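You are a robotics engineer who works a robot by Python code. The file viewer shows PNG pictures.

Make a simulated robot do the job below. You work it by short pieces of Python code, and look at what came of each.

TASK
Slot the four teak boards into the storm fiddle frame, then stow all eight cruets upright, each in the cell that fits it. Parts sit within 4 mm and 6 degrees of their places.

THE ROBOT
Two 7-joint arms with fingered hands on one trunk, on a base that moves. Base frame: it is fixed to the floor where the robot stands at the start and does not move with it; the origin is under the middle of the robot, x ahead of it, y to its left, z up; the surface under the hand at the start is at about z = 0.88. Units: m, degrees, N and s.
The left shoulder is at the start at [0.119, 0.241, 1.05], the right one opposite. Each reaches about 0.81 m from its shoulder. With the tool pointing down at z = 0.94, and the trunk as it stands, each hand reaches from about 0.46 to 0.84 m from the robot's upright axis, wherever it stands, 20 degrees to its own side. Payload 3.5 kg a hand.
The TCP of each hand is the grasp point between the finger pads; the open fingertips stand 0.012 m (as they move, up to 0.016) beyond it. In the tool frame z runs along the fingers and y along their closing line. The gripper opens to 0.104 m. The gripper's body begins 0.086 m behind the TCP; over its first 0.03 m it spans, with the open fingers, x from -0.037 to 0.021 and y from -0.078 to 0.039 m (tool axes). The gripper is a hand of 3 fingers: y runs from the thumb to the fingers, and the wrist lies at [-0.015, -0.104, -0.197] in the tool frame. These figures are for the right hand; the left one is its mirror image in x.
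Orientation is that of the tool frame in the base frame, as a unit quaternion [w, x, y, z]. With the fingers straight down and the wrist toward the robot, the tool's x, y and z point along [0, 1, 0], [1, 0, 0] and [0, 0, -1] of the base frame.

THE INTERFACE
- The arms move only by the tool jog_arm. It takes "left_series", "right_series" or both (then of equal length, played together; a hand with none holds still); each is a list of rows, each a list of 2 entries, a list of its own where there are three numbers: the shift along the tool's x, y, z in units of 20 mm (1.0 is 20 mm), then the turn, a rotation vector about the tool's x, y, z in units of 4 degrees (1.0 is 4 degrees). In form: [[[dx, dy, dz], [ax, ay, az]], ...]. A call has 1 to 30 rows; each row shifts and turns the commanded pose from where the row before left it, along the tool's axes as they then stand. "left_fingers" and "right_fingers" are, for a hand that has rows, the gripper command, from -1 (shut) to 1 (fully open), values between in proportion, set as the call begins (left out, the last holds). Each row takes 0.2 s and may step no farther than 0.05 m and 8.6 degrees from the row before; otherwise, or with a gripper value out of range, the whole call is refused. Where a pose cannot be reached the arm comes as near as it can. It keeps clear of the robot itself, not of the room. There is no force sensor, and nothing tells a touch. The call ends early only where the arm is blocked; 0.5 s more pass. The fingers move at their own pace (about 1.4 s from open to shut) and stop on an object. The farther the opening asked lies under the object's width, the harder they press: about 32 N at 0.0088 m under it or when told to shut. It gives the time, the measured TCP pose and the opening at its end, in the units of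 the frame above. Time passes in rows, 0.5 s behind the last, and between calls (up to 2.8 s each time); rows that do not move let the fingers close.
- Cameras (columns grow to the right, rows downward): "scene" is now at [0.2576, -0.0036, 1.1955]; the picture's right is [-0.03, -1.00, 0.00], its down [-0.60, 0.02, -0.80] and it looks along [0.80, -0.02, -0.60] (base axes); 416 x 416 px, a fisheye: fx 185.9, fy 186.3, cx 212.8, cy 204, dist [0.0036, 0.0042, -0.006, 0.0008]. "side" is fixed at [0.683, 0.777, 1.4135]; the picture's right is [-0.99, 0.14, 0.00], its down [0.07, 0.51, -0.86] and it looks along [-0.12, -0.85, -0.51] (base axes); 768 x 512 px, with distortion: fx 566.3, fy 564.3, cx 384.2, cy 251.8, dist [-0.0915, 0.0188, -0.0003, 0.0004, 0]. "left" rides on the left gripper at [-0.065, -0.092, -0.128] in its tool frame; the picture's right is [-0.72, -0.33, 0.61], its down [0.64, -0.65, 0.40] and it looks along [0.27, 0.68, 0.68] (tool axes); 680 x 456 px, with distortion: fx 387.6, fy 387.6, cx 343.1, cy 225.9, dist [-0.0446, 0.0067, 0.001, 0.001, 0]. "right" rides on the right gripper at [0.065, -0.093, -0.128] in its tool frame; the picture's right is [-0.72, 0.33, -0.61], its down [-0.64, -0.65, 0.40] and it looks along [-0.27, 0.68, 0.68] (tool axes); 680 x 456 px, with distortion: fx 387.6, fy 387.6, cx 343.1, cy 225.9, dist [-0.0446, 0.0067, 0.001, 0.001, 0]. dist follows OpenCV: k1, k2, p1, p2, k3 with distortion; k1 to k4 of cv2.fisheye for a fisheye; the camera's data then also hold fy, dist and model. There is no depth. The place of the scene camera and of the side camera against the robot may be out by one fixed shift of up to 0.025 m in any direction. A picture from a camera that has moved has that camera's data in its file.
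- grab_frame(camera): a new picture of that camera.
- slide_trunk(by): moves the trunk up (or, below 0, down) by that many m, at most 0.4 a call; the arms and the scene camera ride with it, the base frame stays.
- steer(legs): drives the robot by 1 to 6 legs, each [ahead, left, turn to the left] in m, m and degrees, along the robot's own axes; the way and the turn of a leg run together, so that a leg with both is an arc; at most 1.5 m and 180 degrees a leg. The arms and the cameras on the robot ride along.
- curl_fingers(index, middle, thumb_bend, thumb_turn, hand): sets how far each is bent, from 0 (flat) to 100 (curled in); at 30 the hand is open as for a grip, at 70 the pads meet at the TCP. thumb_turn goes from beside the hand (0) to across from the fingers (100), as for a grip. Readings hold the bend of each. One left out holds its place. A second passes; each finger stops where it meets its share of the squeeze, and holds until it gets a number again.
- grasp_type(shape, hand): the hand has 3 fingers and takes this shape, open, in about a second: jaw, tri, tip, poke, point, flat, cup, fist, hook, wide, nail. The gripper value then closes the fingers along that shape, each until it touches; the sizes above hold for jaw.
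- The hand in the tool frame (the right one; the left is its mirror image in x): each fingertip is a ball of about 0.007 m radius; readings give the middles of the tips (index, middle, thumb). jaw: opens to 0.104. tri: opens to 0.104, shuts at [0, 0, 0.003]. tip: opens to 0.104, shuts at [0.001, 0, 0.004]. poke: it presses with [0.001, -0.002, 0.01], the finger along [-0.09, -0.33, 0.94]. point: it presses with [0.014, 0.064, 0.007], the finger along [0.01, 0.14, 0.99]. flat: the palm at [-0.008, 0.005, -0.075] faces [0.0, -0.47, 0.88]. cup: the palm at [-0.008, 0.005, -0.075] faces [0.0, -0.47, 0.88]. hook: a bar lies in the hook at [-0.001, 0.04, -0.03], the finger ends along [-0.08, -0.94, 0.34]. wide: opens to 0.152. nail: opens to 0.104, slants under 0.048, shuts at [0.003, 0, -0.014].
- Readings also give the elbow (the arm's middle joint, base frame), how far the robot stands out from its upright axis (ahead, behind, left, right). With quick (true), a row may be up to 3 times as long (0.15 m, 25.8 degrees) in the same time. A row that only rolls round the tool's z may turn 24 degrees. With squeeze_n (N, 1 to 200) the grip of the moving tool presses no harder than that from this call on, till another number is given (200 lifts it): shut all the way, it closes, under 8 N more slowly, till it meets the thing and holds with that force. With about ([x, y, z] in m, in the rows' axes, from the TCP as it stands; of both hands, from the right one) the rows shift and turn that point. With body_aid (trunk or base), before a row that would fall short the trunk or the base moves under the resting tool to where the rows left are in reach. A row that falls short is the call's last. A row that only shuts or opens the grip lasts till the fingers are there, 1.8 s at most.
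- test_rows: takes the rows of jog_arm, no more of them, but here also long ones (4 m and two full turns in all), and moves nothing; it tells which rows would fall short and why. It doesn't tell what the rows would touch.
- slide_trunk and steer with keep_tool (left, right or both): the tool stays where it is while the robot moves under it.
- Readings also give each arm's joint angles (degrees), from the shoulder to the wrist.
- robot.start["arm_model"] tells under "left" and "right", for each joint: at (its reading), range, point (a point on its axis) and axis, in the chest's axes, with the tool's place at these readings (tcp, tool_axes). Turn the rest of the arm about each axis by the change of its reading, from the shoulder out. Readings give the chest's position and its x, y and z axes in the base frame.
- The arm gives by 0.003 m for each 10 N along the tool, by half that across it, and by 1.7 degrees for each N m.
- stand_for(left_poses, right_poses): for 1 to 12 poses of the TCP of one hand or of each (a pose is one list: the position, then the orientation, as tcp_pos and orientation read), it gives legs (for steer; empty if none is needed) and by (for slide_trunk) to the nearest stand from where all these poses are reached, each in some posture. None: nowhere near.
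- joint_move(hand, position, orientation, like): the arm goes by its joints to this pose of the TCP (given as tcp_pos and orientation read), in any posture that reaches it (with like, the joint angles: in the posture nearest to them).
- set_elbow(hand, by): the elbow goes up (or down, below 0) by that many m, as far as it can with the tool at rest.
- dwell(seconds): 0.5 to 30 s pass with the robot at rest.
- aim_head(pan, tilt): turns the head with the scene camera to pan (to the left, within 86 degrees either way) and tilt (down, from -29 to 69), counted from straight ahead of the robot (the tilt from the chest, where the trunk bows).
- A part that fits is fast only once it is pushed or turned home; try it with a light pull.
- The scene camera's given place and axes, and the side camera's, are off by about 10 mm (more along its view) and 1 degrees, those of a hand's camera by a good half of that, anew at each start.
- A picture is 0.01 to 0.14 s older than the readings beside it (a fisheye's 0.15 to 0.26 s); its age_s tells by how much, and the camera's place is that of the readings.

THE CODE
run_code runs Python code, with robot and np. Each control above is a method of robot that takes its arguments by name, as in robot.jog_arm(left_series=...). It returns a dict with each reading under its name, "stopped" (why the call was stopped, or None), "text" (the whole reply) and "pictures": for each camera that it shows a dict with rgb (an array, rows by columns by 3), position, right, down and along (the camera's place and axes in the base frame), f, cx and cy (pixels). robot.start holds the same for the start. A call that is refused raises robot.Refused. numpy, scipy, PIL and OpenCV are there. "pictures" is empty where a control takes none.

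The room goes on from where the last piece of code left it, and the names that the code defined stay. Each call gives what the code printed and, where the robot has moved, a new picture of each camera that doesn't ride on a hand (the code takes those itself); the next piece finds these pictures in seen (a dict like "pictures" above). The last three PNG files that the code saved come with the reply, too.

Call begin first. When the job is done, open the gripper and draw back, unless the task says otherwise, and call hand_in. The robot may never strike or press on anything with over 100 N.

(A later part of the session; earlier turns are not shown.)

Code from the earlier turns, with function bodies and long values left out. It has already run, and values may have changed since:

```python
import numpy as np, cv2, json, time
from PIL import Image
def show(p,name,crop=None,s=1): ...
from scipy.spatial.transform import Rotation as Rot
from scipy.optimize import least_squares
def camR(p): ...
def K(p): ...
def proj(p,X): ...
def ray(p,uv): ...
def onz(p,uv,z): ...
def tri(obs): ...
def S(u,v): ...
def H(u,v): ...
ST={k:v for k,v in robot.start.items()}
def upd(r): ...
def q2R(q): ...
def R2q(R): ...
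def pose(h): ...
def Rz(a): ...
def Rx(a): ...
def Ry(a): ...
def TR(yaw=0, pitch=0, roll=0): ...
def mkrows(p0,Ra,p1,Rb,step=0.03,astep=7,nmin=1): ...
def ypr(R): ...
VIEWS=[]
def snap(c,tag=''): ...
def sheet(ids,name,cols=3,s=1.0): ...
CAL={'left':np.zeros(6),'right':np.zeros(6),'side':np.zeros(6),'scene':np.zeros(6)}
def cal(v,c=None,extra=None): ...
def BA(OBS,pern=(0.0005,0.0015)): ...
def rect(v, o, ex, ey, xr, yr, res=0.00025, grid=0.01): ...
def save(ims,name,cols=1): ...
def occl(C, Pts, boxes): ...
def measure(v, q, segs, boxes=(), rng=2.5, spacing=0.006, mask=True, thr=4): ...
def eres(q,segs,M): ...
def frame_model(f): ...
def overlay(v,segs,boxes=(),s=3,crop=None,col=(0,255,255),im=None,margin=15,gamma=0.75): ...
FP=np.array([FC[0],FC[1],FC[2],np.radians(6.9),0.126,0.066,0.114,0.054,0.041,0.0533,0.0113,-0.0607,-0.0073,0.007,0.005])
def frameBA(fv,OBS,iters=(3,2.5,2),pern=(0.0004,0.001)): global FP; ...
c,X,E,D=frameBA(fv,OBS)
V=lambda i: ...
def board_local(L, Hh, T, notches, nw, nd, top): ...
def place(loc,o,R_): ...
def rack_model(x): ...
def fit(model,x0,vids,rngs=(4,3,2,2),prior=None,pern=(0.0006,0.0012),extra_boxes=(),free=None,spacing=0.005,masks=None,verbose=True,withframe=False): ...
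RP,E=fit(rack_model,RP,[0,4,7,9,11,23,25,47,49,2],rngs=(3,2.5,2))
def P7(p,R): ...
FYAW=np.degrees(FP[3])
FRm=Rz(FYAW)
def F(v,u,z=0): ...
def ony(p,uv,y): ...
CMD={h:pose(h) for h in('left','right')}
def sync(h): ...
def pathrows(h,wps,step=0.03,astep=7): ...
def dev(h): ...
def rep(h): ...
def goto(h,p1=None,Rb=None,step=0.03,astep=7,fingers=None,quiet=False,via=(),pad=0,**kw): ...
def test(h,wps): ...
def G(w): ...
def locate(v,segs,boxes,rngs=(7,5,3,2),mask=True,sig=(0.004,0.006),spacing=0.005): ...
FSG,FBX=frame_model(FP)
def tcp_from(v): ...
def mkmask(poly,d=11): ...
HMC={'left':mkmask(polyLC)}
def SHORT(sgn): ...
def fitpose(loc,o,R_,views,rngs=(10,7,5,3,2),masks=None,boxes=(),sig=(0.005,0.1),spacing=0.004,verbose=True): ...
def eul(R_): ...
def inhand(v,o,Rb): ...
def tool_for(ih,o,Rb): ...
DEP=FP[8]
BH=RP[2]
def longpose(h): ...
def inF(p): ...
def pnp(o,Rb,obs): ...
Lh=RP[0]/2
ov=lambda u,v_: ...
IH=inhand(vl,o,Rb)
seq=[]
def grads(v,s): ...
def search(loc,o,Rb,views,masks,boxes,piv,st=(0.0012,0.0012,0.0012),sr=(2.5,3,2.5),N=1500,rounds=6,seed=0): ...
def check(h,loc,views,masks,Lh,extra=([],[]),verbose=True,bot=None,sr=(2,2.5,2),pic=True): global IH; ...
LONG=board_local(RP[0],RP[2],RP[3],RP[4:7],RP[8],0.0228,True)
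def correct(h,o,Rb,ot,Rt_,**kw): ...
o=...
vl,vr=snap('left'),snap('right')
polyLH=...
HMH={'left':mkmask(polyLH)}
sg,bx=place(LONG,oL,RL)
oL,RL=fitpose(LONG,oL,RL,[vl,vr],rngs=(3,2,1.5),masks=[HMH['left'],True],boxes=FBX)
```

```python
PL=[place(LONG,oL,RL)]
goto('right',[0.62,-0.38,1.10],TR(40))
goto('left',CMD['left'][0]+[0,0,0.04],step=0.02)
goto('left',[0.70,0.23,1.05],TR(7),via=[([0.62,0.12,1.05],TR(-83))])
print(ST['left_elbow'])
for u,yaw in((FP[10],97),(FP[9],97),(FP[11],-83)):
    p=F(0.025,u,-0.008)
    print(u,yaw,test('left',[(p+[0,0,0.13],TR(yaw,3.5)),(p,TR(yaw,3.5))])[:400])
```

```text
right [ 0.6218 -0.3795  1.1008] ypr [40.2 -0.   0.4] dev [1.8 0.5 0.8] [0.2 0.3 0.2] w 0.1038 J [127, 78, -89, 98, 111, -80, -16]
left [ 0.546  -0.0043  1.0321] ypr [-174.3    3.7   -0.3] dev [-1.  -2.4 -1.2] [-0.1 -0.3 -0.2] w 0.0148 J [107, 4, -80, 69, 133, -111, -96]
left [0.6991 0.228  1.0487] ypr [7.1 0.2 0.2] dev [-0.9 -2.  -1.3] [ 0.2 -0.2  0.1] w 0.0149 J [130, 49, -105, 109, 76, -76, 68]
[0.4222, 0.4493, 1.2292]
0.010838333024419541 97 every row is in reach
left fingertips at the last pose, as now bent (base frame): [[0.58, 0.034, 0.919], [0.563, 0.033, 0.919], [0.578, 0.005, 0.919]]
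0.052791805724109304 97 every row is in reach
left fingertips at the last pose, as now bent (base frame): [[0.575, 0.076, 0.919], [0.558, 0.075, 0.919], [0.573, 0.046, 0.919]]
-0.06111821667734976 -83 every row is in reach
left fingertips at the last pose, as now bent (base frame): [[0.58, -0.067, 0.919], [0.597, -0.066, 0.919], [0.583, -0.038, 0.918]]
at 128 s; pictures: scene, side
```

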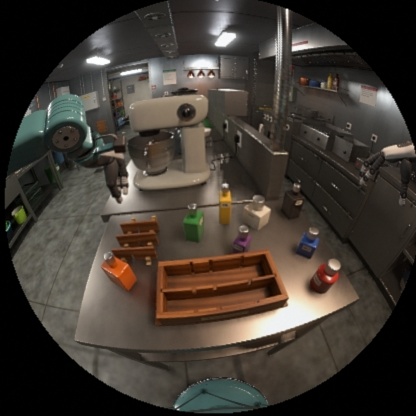

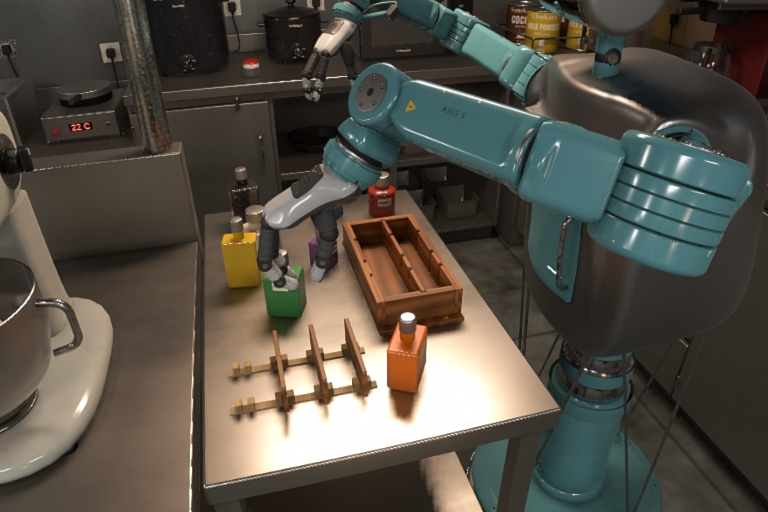

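```python
ZT=0.879
CR={k:X[k].copy() for k in ['orange','green','purple','white','blue','red','yellow','soy']}
def box_local(a,b,h,r=0.003):
    # origin at middle of the bottom
    sg=[]
    for sx in(-1,1):
        for sy in(-1,1): sg.append([(sx*a/2,sy*b/2,r),(sx*a/2,sy*b/2,h-r)])
        for z in(0,h):
            sg.append([(sx*a/2,-b/2+r,z),(sx*a/2,b/2-r,z)]); sg.append([(-a/2+r,sx*b/2,z),(a/2-r,sx*b/2,z)])
    return np.array(sg,float),[(np.array([0,0,h/2]),(a/2,b/2,h/2))]
views_of={'orange':[0,4,7,11,13,39,43,45,47,49,2],'green':[0,1,4,9,19,21,23,35,37,39,41,54,2],'purple':[0,1,21,29,31,35,37,43,51,54,2],'white':[1,19,21,29,31,33,35,51,2],'blue':[1,15,29,31,33,51,55,2],'yellow':[0,1,19,21,35,37,39,51,54,2],'soy':[29,31,33,51,2]}
ims=[]
for k,i,z in [('orange',9,0.95),('green',25,0.955),('purple',35,0.93),('white',35,0.94),('blue',31,0.93),('yellow',35,0.97),('soy',33,0.965),('red',31,0.935)]:
    ims.append(rect(VIEWS[i],[*CR[k][:2],z],[0,-1,0],[1,0,0],(-0.05,0.05),(-0.05,0.05),res=0.0003))
save(ims,'a',4)
```

```text
at 128 s; pictures: a.png
```

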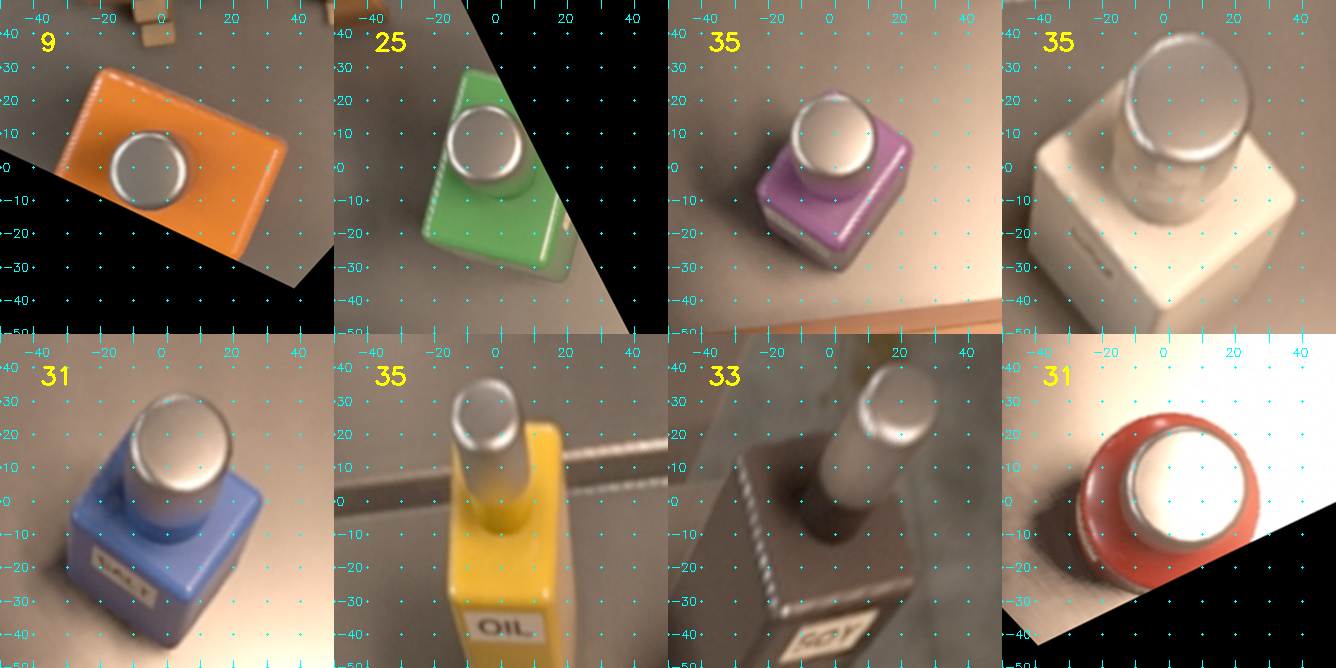

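```python
def cruet_segs(dim,o,R_,C,cap=True,body=True):
    # dim: a,b,h,rc,htop,hcap ; b<0: round body of diameter a. o: middle of the bottom. returns fixed-size array and a valid flag
    a,b,h,rc,ht,hc=dim; c=(C-o)@R_; sg=[];ok=[]; r=0.003
    def cyl(rad,z0,z1,r):
        d=np.hypot(c[0],c[1]); az=np.arctan2(c[1],c[0]); al=np.arccos(min(rad/d,1)) if d>rad else 0
        for s in(-1,1):
            p=rad*np.array([np.cos(az+s*al),np.sin(az+s*al)]); sg.append([(*p,z0+r),(*p,z1-r)]); ok.append(d>rad*1.3)
        for z,sn in((z0+r,-1),(z1-r,1)):
            for k in range(16):
                th=(k+0.5)*np.pi/8; n1=np.array([np.cos(th),np.sin(th),0]); n2=np.array([0,0,sn]); e=np.array([-n1[1],n1[0],0]); m=(rad-r)*n1+[0,0,z]
                edge(m,e,rad*0.18,n1,n2,r)
    def edge(m,e,hl,n1,n2,r):
        w=c-m; n=np.cross(e,w); n/=np.linalg.norm(n); n*=np.sign(n@(n1+n2))
        sg.append([m-e*hl+r*n,m+e*hl+r*n]); ok.append(n@n1>=0 and n@n2>=0)
    if b>0:
        hf=np.array([a/2-r,b/2-r,h/2-r]); I=np.eye(3)
        for k in range(3):
            i,j=[(1,2),(0,2),(0,1)][k]
            for s in(-1,1):
                for t in(-1,1): edge(s*hf[i]*I[i]+t*hf[j]*I[j]+[0,0,h/2],I[k],hf[k],s*I[i],t*I[j],r)
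    else: cyl(a/2,0,h,0.005)
    nb=len(sg); cyl(rc,ht-hc,ht,0.002)
    ok=np.array(ok); 
    if not cap: ok[nb:]=False
    if not body: ok[:nb]=False
    bx=[(o+R_@np.array([0,0,ht-hc/2]),R_,(rc*0.75,rc*0.75,hc/2-0.001)),(o+R_@np.array([0,0,(ht-hc+h)/2]),R_,(rc*0.75,rc*0.75,(ht-hc-h)/2+0.001))]
    bx.append((o+R_@np.array([0,0,h/2]),R_,(a/2-0.002,b/2-0.002,h/2-0.002) if b>0 else (a*0.33,a*0.33,h/2-0.002)))
    return np.array(sg,float)@R_.T+o,ok,bx
def fitcruet(getp,x0,views,sig,rngs=(6,4,3,2),masks=None,boxes=(),verbose=True):
    x=np.array(x0,float); qs=[cal(v) for v in views]; masks=masks or [True]*len(views)
    for rng in rngs:
        M=[];OK=[]
        for v,q,m in zip(views,qs,masks):
            sg,ok,bx=cruet_segs(*getp(x),q['position']); OK.append(ok); M.append(measure(v,q,sg[ok],list(bx)+list(boxes),min(rng,3) if v['cam']in('side','scene') else rng,0.004,mask=m,thr=3))
        def f(x,det=False):
            res=[eres(q,cruet_segs(*getp(x),q['position'])[0][ok],m) if len(m) else np.zeros(0) for q,ok,m in zip(qs,OK,M)]
            if det: return [(len(e),round(float(np.median(np.abs(e))),2) if len(e) else None) for e in res]
            return np.r_[np.concatenate(res),(x-x0)/np.array(sig)]
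        x=least_squares(f,x,loss='cauchy' if rng<4 else 'soft_l1',f_scale=0.7,x_scale=np.array(sig),max_nfev=8).x
    if verbose: print(f(x,True))
    return x
def cruet_overlay(v,dim,o,R_,size=330):
    q=cal(v); sg,ok,bx=cruet_segs(dim,o,R_,q['position']); U=proj(q,sg.reshape(-1,3)); c_=(U.min(0)+U.max(0))/2; hf=int((U.max(0)-U.min(0)).max()/2+12)
    Hh,W=v['rgb'].shape[:2]; hf=min(hf,Hh//2); x0=int(np.clip(c_[0]-hf,0,W-2*hf)); y0=int(np.clip(c_[1]-hf,0,Hh-2*hf))
    im=overlay(v,sg[ok],bx,size/(2*hf),crop=(x0,y0,x0+2*hf,y0+2*hf)); return cv2.resize(im,(size,size))
init={'orange':(-24,38,60,71,10),'green':(-15,52,42,77,10),'purple':(-37.5,38,30,52,11),'white':(-50,52,60,58,17),'blue':(-36,38,44,50,13),'yellow':(-1,52,30,93,9),'soy':(16,50,39,85,9),'red':(0,52,-1,57,16)}
views_of['red']=[15,29,31,55,2,vr['id'],seq[-1][1]['id']]
DIM={};CP={};ims=[]
for k,(yw,a,b,h,rc) in init.items():
    x0=np.array([CR[k][0],CR[k][1],ZT,np.radians(yw),a/1e3,b/1e3,h/1e3,rc/1e3,CR[k][2]-ZT,0.018])
    gp_=lambda x:(x[4:],x[:3],Rz(np.degrees(x[3])))
    x=fitcruet(gp_,x0,[VIEWS[i] for i in views_of[k]],[0.002,0.002,0.001,0.1,0.005,0.005 if b>0 else 1e-6,0.005,0.003,0.002,0.002],boxes=FBX,verbose=False)
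    DIM[k]=x[4:].copy(); CP[k]=(x[:3].copy(),np.degrees(x[3])); print(k,x[:3],round(np.degrees(x[3]),1),np.round(x[4:]*1000,1))
    for i in views_of[k][2:4]: ims.append(cruet_overlay(VIEWS[i],*gp_(x)))
save(ims,'a',4)
```

```text
orange [0.5764 0.2394 0.8805] -22.8 [40.5 62.5 65.2 10.7 98.5 20.7]
green [0.7362 0.0673 0.8797] -14.5 [ 54.3  40.1  72.4  10.7 106.1  21.4]
purple [ 0.672  -0.0555  0.8807] -36.1 [40.2 32.3 49.5 11.5 83.  21.2]
white [ 0.7853 -0.1159  0.8815] -50.5 [54.6 62.3 54.8 17.5 88.6 21.2]
blue [ 0.6522 -0.2341  0.8804] -36.6 [40.1 45.8 50.2 13.2 83.4 21.4]
yellow [ 0.806  -0.0207  0.8815] -2.0 [ 55.1  32.4  86.7   9.7 120.5  20.8]
soy [ 0.8165 -0.2444  0.8811] 13.2 [ 53.   45.8  81.8  10.7 115.2  20.5]
red [ 0.5447 -0.2391  0.8788] 0.2 [54.5 -1.  55.7 16.1 87.6 28.6]
at 128 s; pictures: a.png
```

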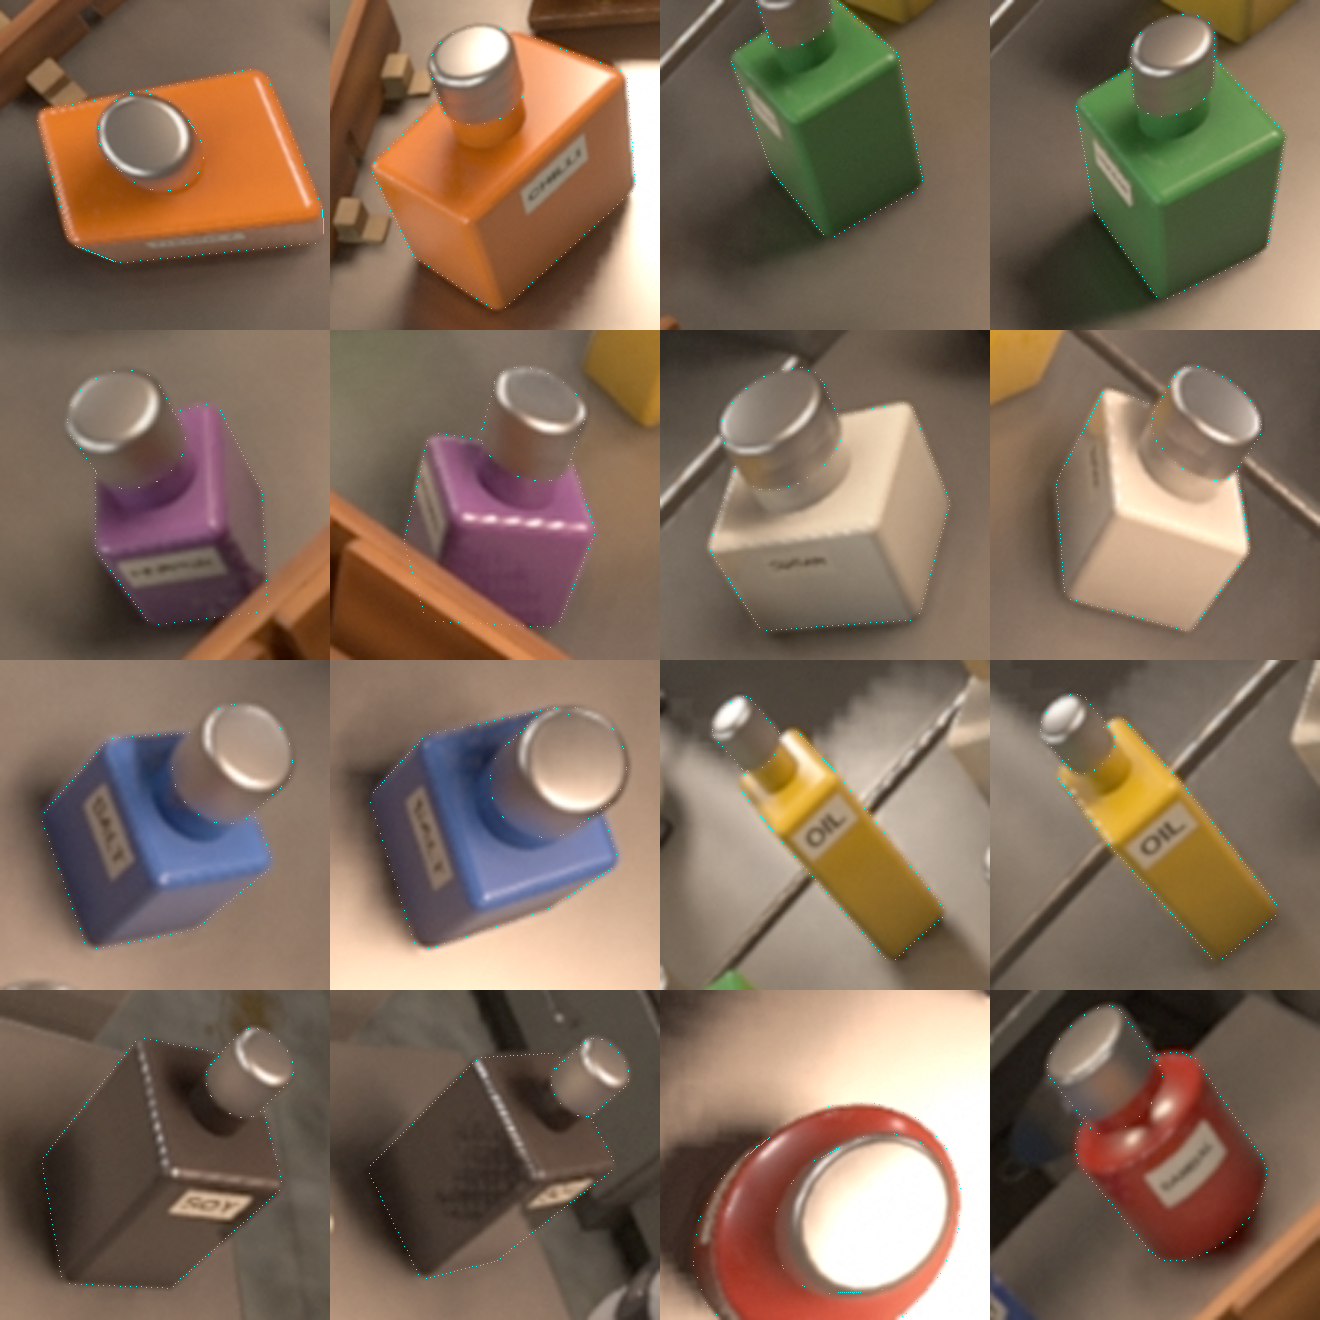

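```python
SGN={1:1,2:-1,3:1}
def rack_left(ks):
    sg=[];bx=[]
    for k in ks:
        c_=RP[11+5*k:16+5*k]; s_,b_=place(SHORT(SGN[k]),c_[:3],Rz(np.degrees(c_[3]))@Ry(np.degrees(c_[4]))); sg.append(s_);bx+=b_
    return np.concatenate(sg),bx
def approach_board(k,ks,yoff,depth=0.0065):
    c_=RP[11+5*k:16+5*k]; bo=c_[:3]; by=np.degrees(c_[3]); Rb_=Rz(by); sg,bx=rack_left(ks); want=np.array([0,yoff,-depth])
    goto('left',bo+Rb_@want+[0,0,0.11],TR(by,3.5),fingers=G(0.017),quiet=True)
    goto('left',bo+Rb_@want+[0,0,0.032],step=0.02,pad=2)
    v=snap('left'); print(locate(v,sg,bx,mask=HMH['left'],sig=(0.0015,0.002))); p_,R_=tcp_from(v); d=(p_-bo)@Rb_; print(d,ypr(R_))
    goto('left',CMD['left'][0]+Rb_@(want-d),step=0.008,pad=2)
    v=snap('left'); print(locate(v,sg,bx,mask=HMH['left'],sig=(0.0015,0.002))); p_,R_=tcp_from(v); d=(p_-bo)@Rb_; print(d,ypr(R_))
    Image.fromarray(overlay(v,sg,bx,2,crop=(0,0,680,456))).save('a.png')
    return Rb_@(want-d),bo,Rb_
err,bo,Rb_=approach_board(1,[1,2,3],-0.025); print(err)
```

```text
left [0.7432 0.2052 0.9519] ypr [6.7 3.8 0. ] dev [-2.4 -1.4 -0.9] [ 0.1 -0.3 -0.2] w 0.0165 J [119, 43, -111, 105, 60, -65, 79]
(array([ 0.0006, -0.0005, -0.0014, -0.0003, -0.001 , -0.0004]), 107, 0.34)
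[-0.0018 -0.0268  0.0233] [ 6.7123  3.8725 -0.0048]
left [0.7467 0.2083 0.9221] ypr [6.7 3.7 0.1] dev [-0.5 -0.3 -0.9] [ 0.1 -0.2 -0.2] w 0.0165 J [115, 42, -112, 104, 56, -63, 81]
(array([ 0.0021, -0.0002, -0.0012, -0.0001, -0.0007, -0.0004]), 88, 0.42)
[ 0.0035 -0.0241 -0.0063] [6.7078 3.7794 0.0924]
[-0.0033 -0.0014 -0.0002]
at 132 s; pictures: scene, side, a.png
```

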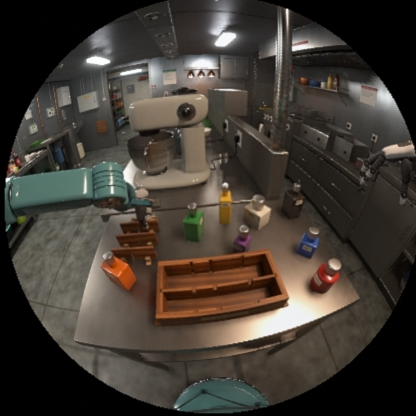

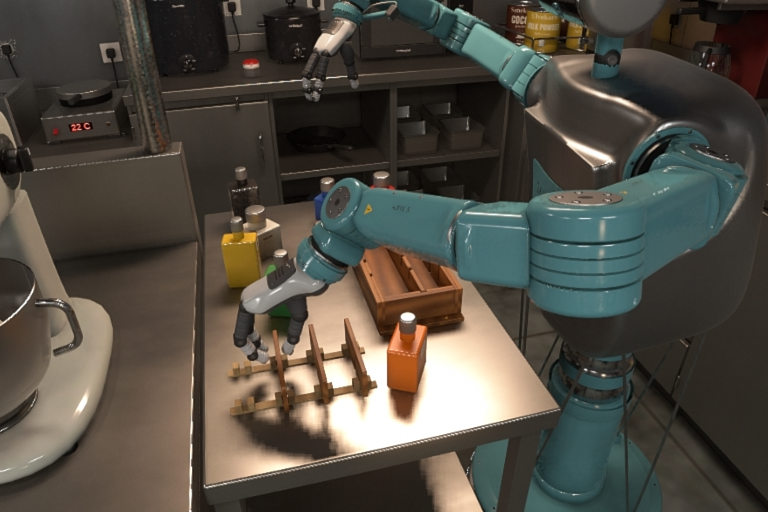

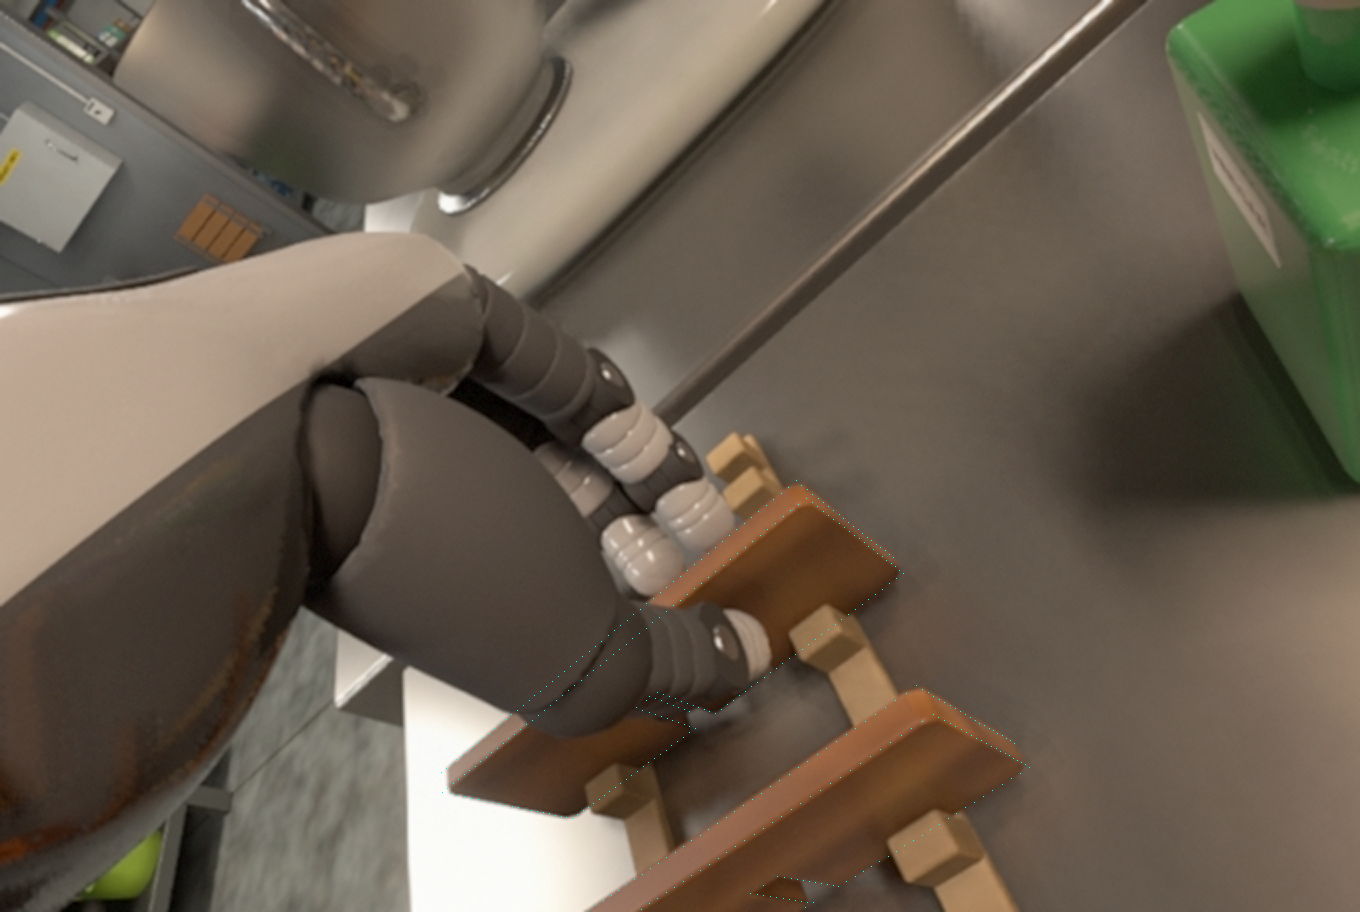

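```python
def grip_board(k,ks,err,bo,Rb_):
    global IH
    sg,bx=rack_left(ks)
    for it in range(3):
        if abs((err@Rb_)[0])<0.0008 and np.linalg.norm(err)<0.0025: break
        goto('left',CMD['left'][0]+err*0.85,pad=2,quiet=True)
        v=snap('left'); locate(v,sg,bx,mask=HMH['left'],sig=(0.0015,0.002)); p_,R_=tcp_from(v); d=(p_-bo)@Rb_; print(d)
        err=Rb_@np.array([-d[0],0,0])
    goto('left',fingers=-1,pad=6); print(ST['left_fingertips'])
    goto('left',CMD['left'][0]+[0,0,0.025],step=0.005,pad=2)
    v=snap('left'); rest=[j for j in ks if j!=k]
    if rest: sg,bx=rack_left(rest); locate(v,sg,bx,mask=HMC['left'],sig=(0.001,0.001),rngs=(4,3,2))
    else: v['extra']=np.zeros(6); bx=[]
    p_,R_=tcp_from(v); loc=SHORT(SGN[k])
    o,Rb=search(loc,bo+[0,0,0.025],Rb_,[v],[HMC['left']],bx,p_,sr=(3,3,3),st=(0.002,0.002,0.002))
    o,Rb=fitpose(loc,o,Rb,[v],rngs=(2.5,2,1.5),masks=[HMC['left']],boxes=bx,sig=(0.003,0.03)); print(o,eul(Rb))
    IH=inhand(v,o,Rb); print(IH)
    s_,b_=place(loc,o,Rb); Image.fromarray(overlay(v,s_,b_,3,margin=60)).save('a.png')
grip_board(1,[1,2,3],err,bo,Rb_)
```

```text
[-0.0007 -0.0268 -0.005 ]
left [0.745  0.2054 0.9222] ypr [6.7 3.7 0.1] dev [ 0.6 -2.1 -0.6] [ 0.1 -0.2 -0.2] w 0.001 J [115, 43, -112, 105, 55, -64, 81]
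[[-0.0058, 0.007, 0.0033], [0.0104, 0.0084, 0.0039], [-0.0004, -0.0073, 0.0027]]
left [0.746  0.2041 0.9472] ypr [6.7 3.7 0.1] dev [ 1.6 -3.4 -0.6] [ 0.1 -0.2 -0.2] w 0.001 J [117, 43, -110, 105, 59, -66, 79]
fit [(85, 0.23)]
[0.7438 0.2308 0.9523] [ 6.86  0.47 -0.79]
(array([ 0.027 ,  0.0004, -0.0067]), array([[ 0.0021,  0.9999,  0.0156],
       [ 0.9973, -0.0032,  0.0734],
       [ 0.0734,  0.0154, -0.9972]]))
at 136 s; pictures: scene, side, a.png
```

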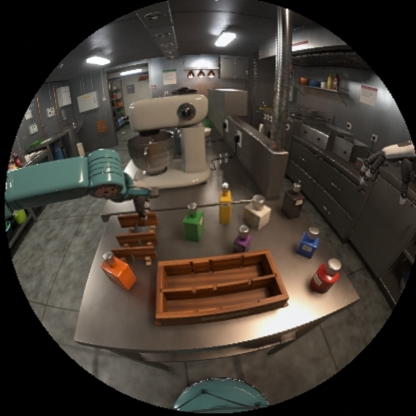

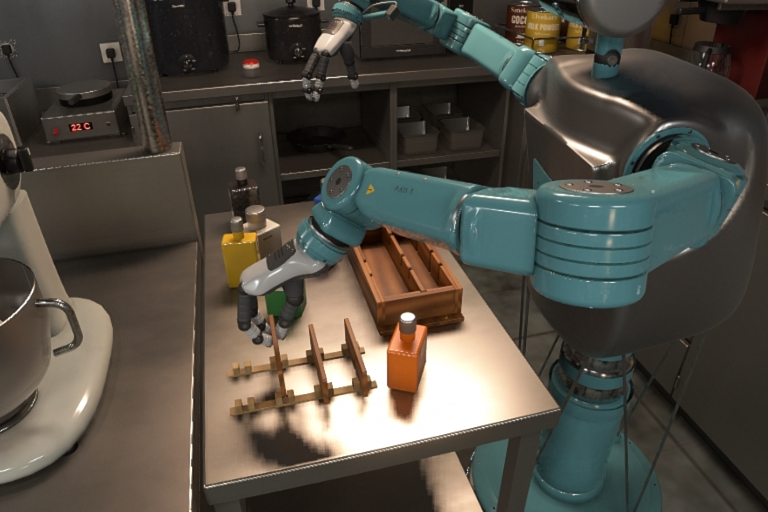

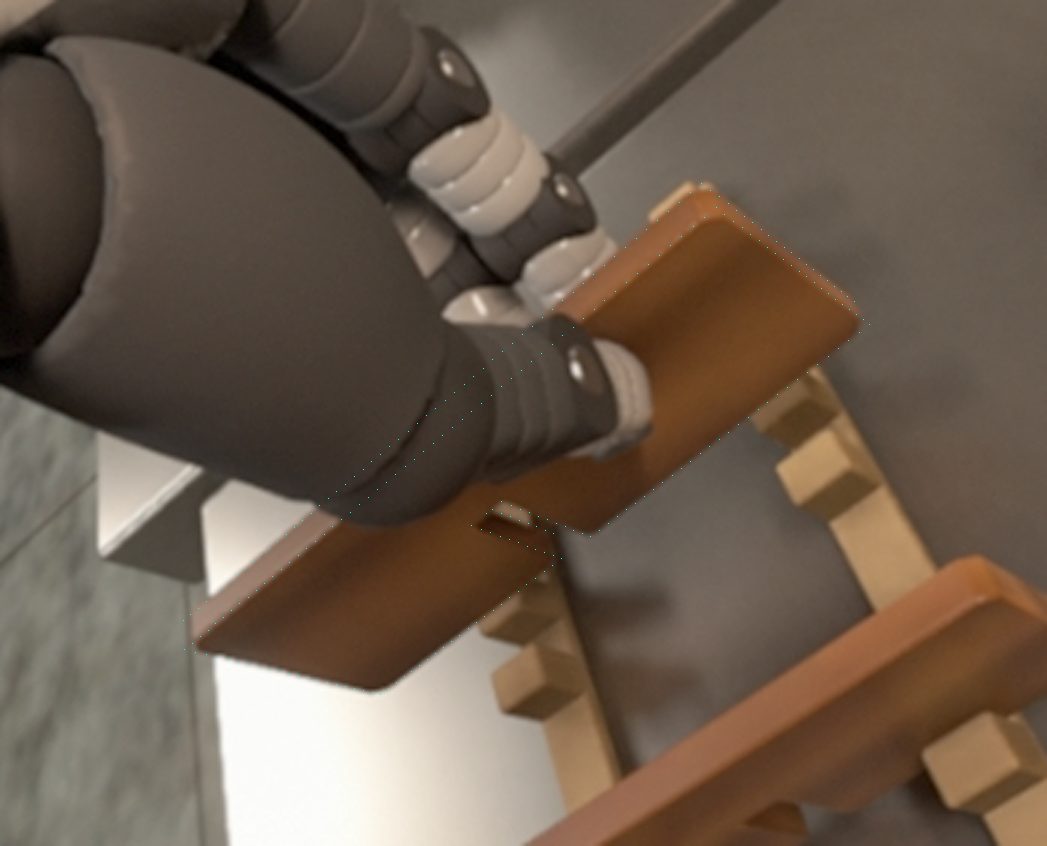

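```python
def shortpose(u,sgn,h): return F(0,u,h+BH),Rz(FYAW+90*sgn)
def EX(): return [p_[0] for p_ in PL],[b for p_ in PL for b in p_[1]]
Ls=RP[1]/2
def carry(u,sgn):
    pT,RT=tool_for(IH,*shortpose(u,sgn,0.012)); print(pT,ypr(RT))
    p=CMD['left'][0].copy(); p[2]=1.055; goto('left',p,step=0.02,quiet=True)
    wps=[([pT[0],pT[1],1.055],RT)]
    t=test('left',wps+[(pT,RT),(pT-[0,0,0.06],RT)]); print(t[:300])
    if not t.startswith('every'): return
    goto('left',*wps[0],step=0.02,astep=5,quiet=True)
    goto('left',pT,RT,step=0.015,pad=3); print(ST['left_elbow'])
    upd(robot.dwell(seconds=2))
carry(FP[10],1)
vl,vs,vh=snap('left'),snap('side'),snap('scene')
show(vl,'a',None,1.5); show(vs,'b',(300,150,500,350),4); show(vh,'c',(130,200,310,350),5)
```

```text
[0.5782 0.0207 0.9803] [96.7684  4.209   0.8953]
every row is in reach
left fingertips at the last pose, as now bent (base frame): [[0.583, 0.027, 0.916], [0.571, 0.027, 0.915], [0.579, 0.013, 0.915]]
left [0.5779 0.0193 0.9771] ypr [96.4  4.2  0.6] dev [-0.3 -1.4 -3.2] [-0.  -0.3 -0.4] w 0.0015 J [129, -12, -116, 77, 121, -110, 172]
[0.4906, 0.1506, 1.2517]
at 146 s; pictures: scene, side, a.png, b.png, c.png
```

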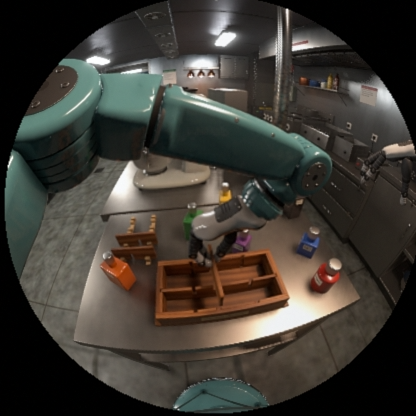

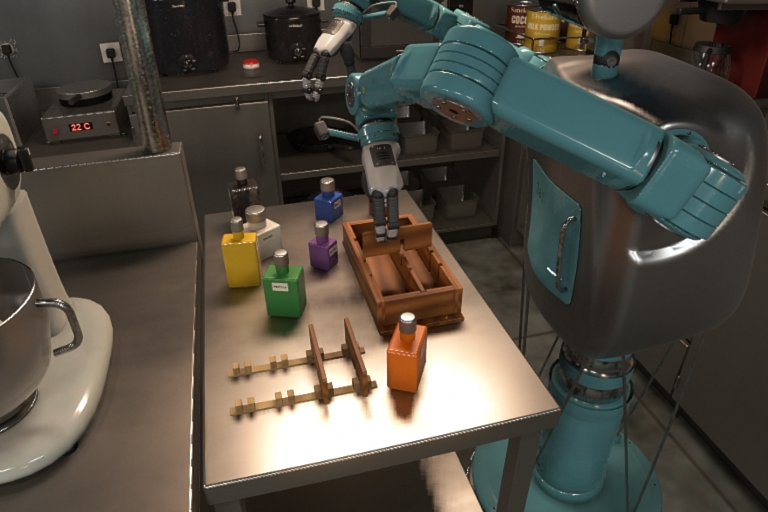

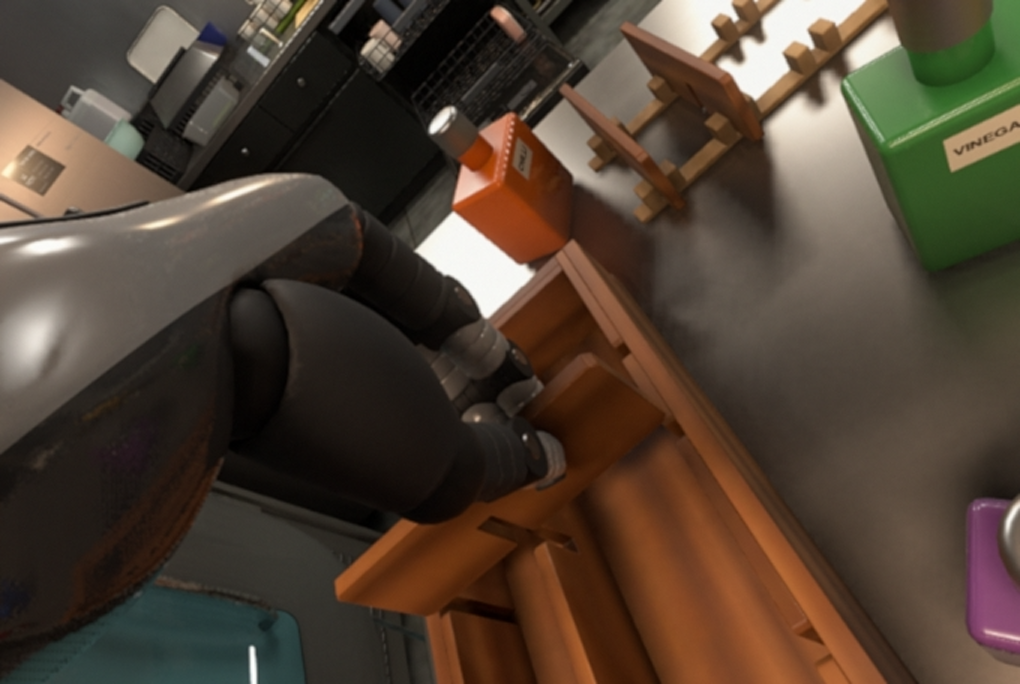

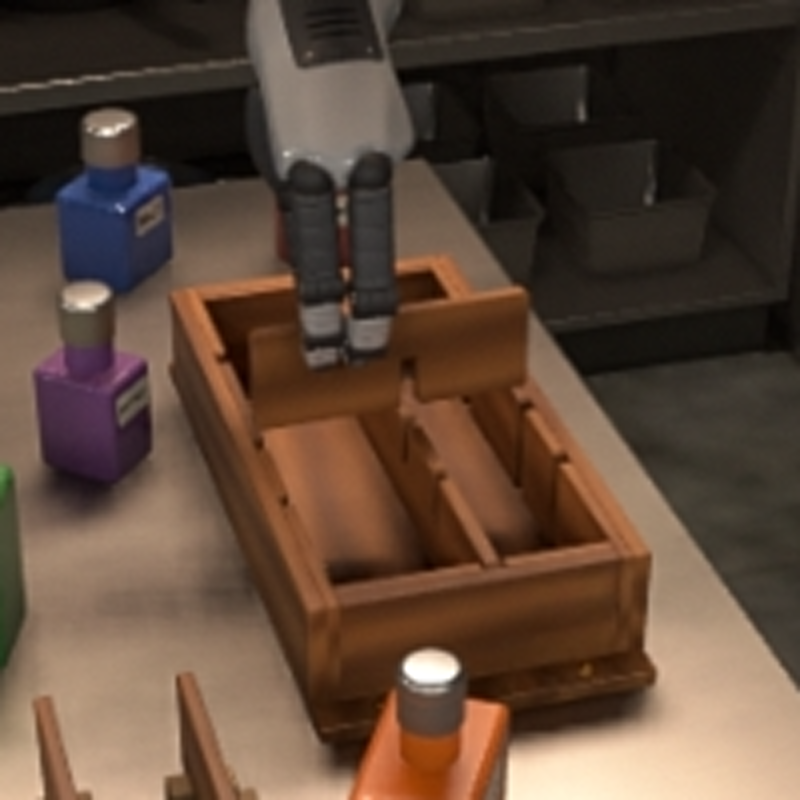

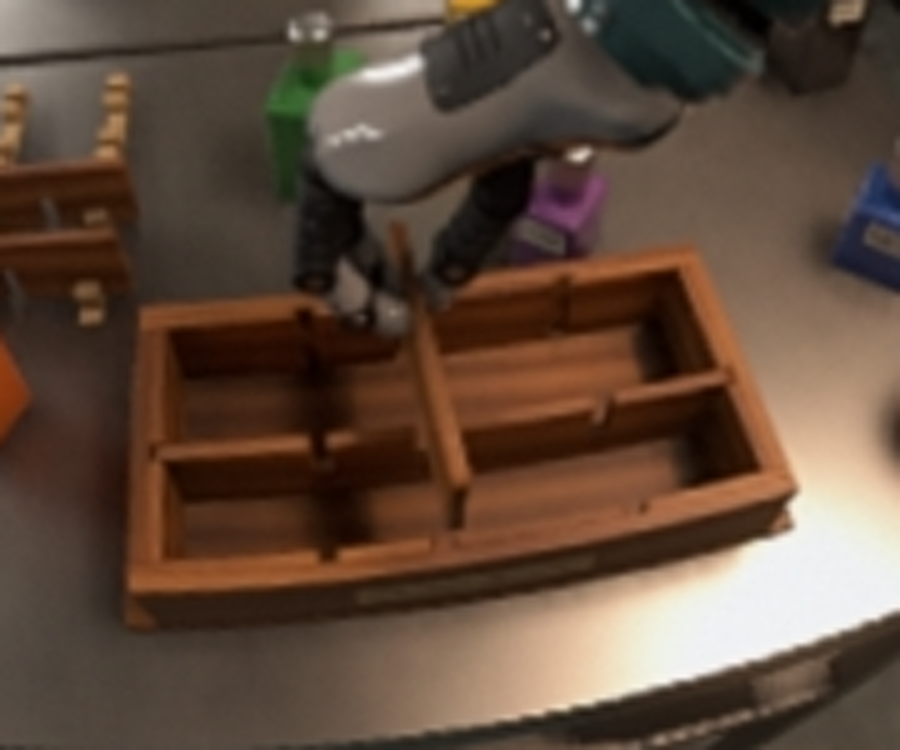

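```python
Wo,Lo=FP[5],FP[4]
cor=np.array([F(Wo,Lo),F(Wo,-Lo),F(-Wo,-Lo),F(-Wo,Lo)]); uv=np.array([(139,309),(693,248),(793,477),(127,583)])/5+[129.6,199.6]
s=least_squares(lambda c_:np.r_[(proj(cal(vh,{'scene':c_}),cor)-uv).ravel(),c_[:3]/0.01,c_[3:]/0.02],np.zeros(6),x_scale=0.01); CAL['scene']=s.x; print(s.x,np.round(s.fun[:8],1))
o,Rb=check('left',SHORT(1),[vl,vh,vs],[HMC['left'],True,True],Ls,EX())
```

```text
[-0.0171  0.0085  0.0082  0.0168 -0.025   0.0112] [ 0.7 -0.4 -1.2 -1.6 -0.3  1.6  0.4  0.3]
left [ 0.1  1.4  0.6 -5.6  0.2  4.1] 141 0.2
scene [ 4.7  2.4 -4.  -3.9  1.4  0.1] 451 0.2
fit [(74, 0.34), (76, 0.33), (103, 0.61)]
slip [-2.9 -1.5 -0.3] [-1.8  0.6 -3.5]
eul [93.34 -1.51  0.03] bottom ends [-55.6   6.3   9. ] [59.1 12.9  8.9] top [ 1.9  8.5 52.6]
at 146 s; pictures: a.png, b.png, c.png
```

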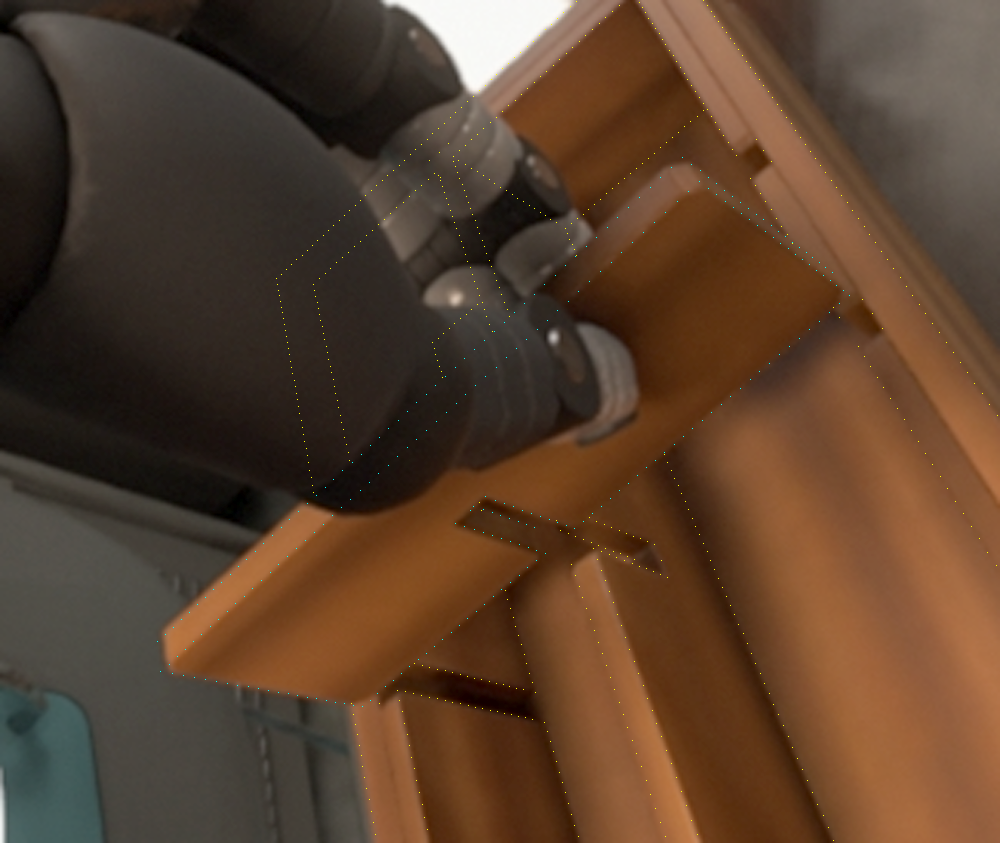

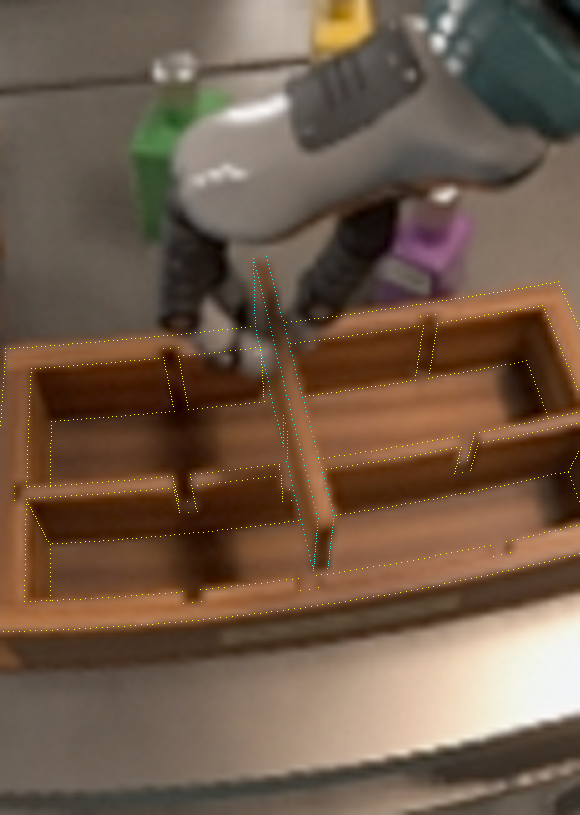

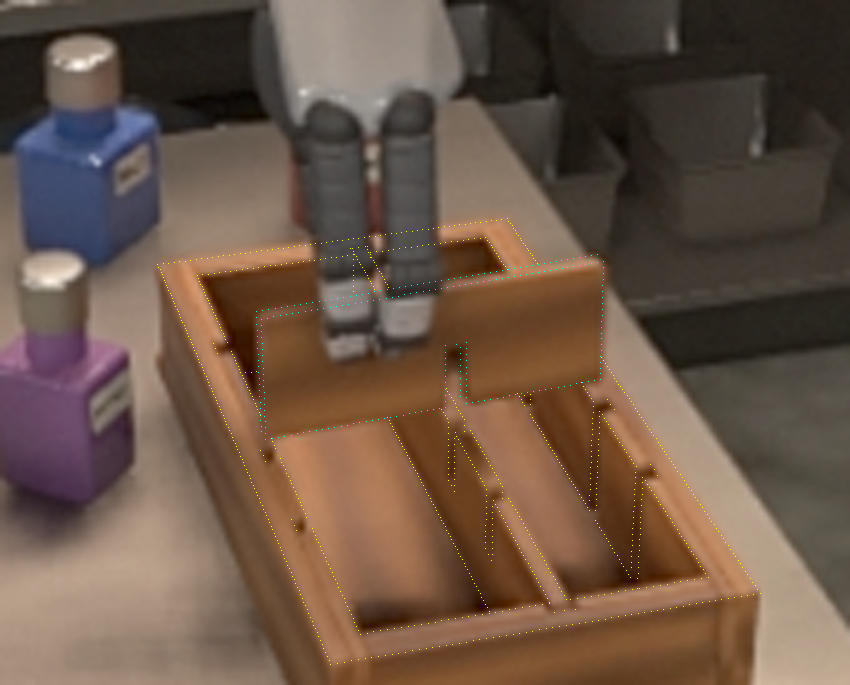

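```python
def fold_scene(vh):
    q=cal(vh); R_=camR(vh); CAL['scene']=np.r_[R_.T@(q['position']-vh['position']),Rot.from_matrix(R_.T@camR(q)).as_rotvec()]; vh['extra']=np.zeros(6)
fold_scene(vh)
def chk(sgn,**kw):
    global vl,vh,vs
    vl,vh,vs=snap('left'),snap('scene'),snap('side')
    return check('left',SHORT(sgn),[vl,vh,vs],[HMC['left'],True,True],Ls,EX(),**kw)
correct('left',o,Rb,*shortpose(FP[10],1,0.004),step=0.003,astep=0.6,pad=4)
o,Rb=chk(1)
```

```text
left [0.5758 0.0211 0.9729] ypr [93.4  2.5  0.7] dev [-0.5 -0.2 -2.5] [-0.2 -0.1 -0. ] w 0.0015 J [128, -10, -114, 81, 118, -108, 172]
left [-0.   1.4  1.8 -4.8  1.   4.7] 142 0.14
scene [ 0.3  0.9 -0.2 -1.9  0.5 -0.8] 437 0.22
fit [(72, 0.43), (79, 0.45), (106, 0.53)]
slip [ 0.9 -1.3  1.4] [0.2 0.1 0.2]
eul [90.22  0.22  0.39] bottom ends [-58.8  10.5   5.1] [56.1 10.9  4.3] top [-1.  10.9 48.3]
at 148 s; pictures: scene, side, a.png, b.png, c.png
```

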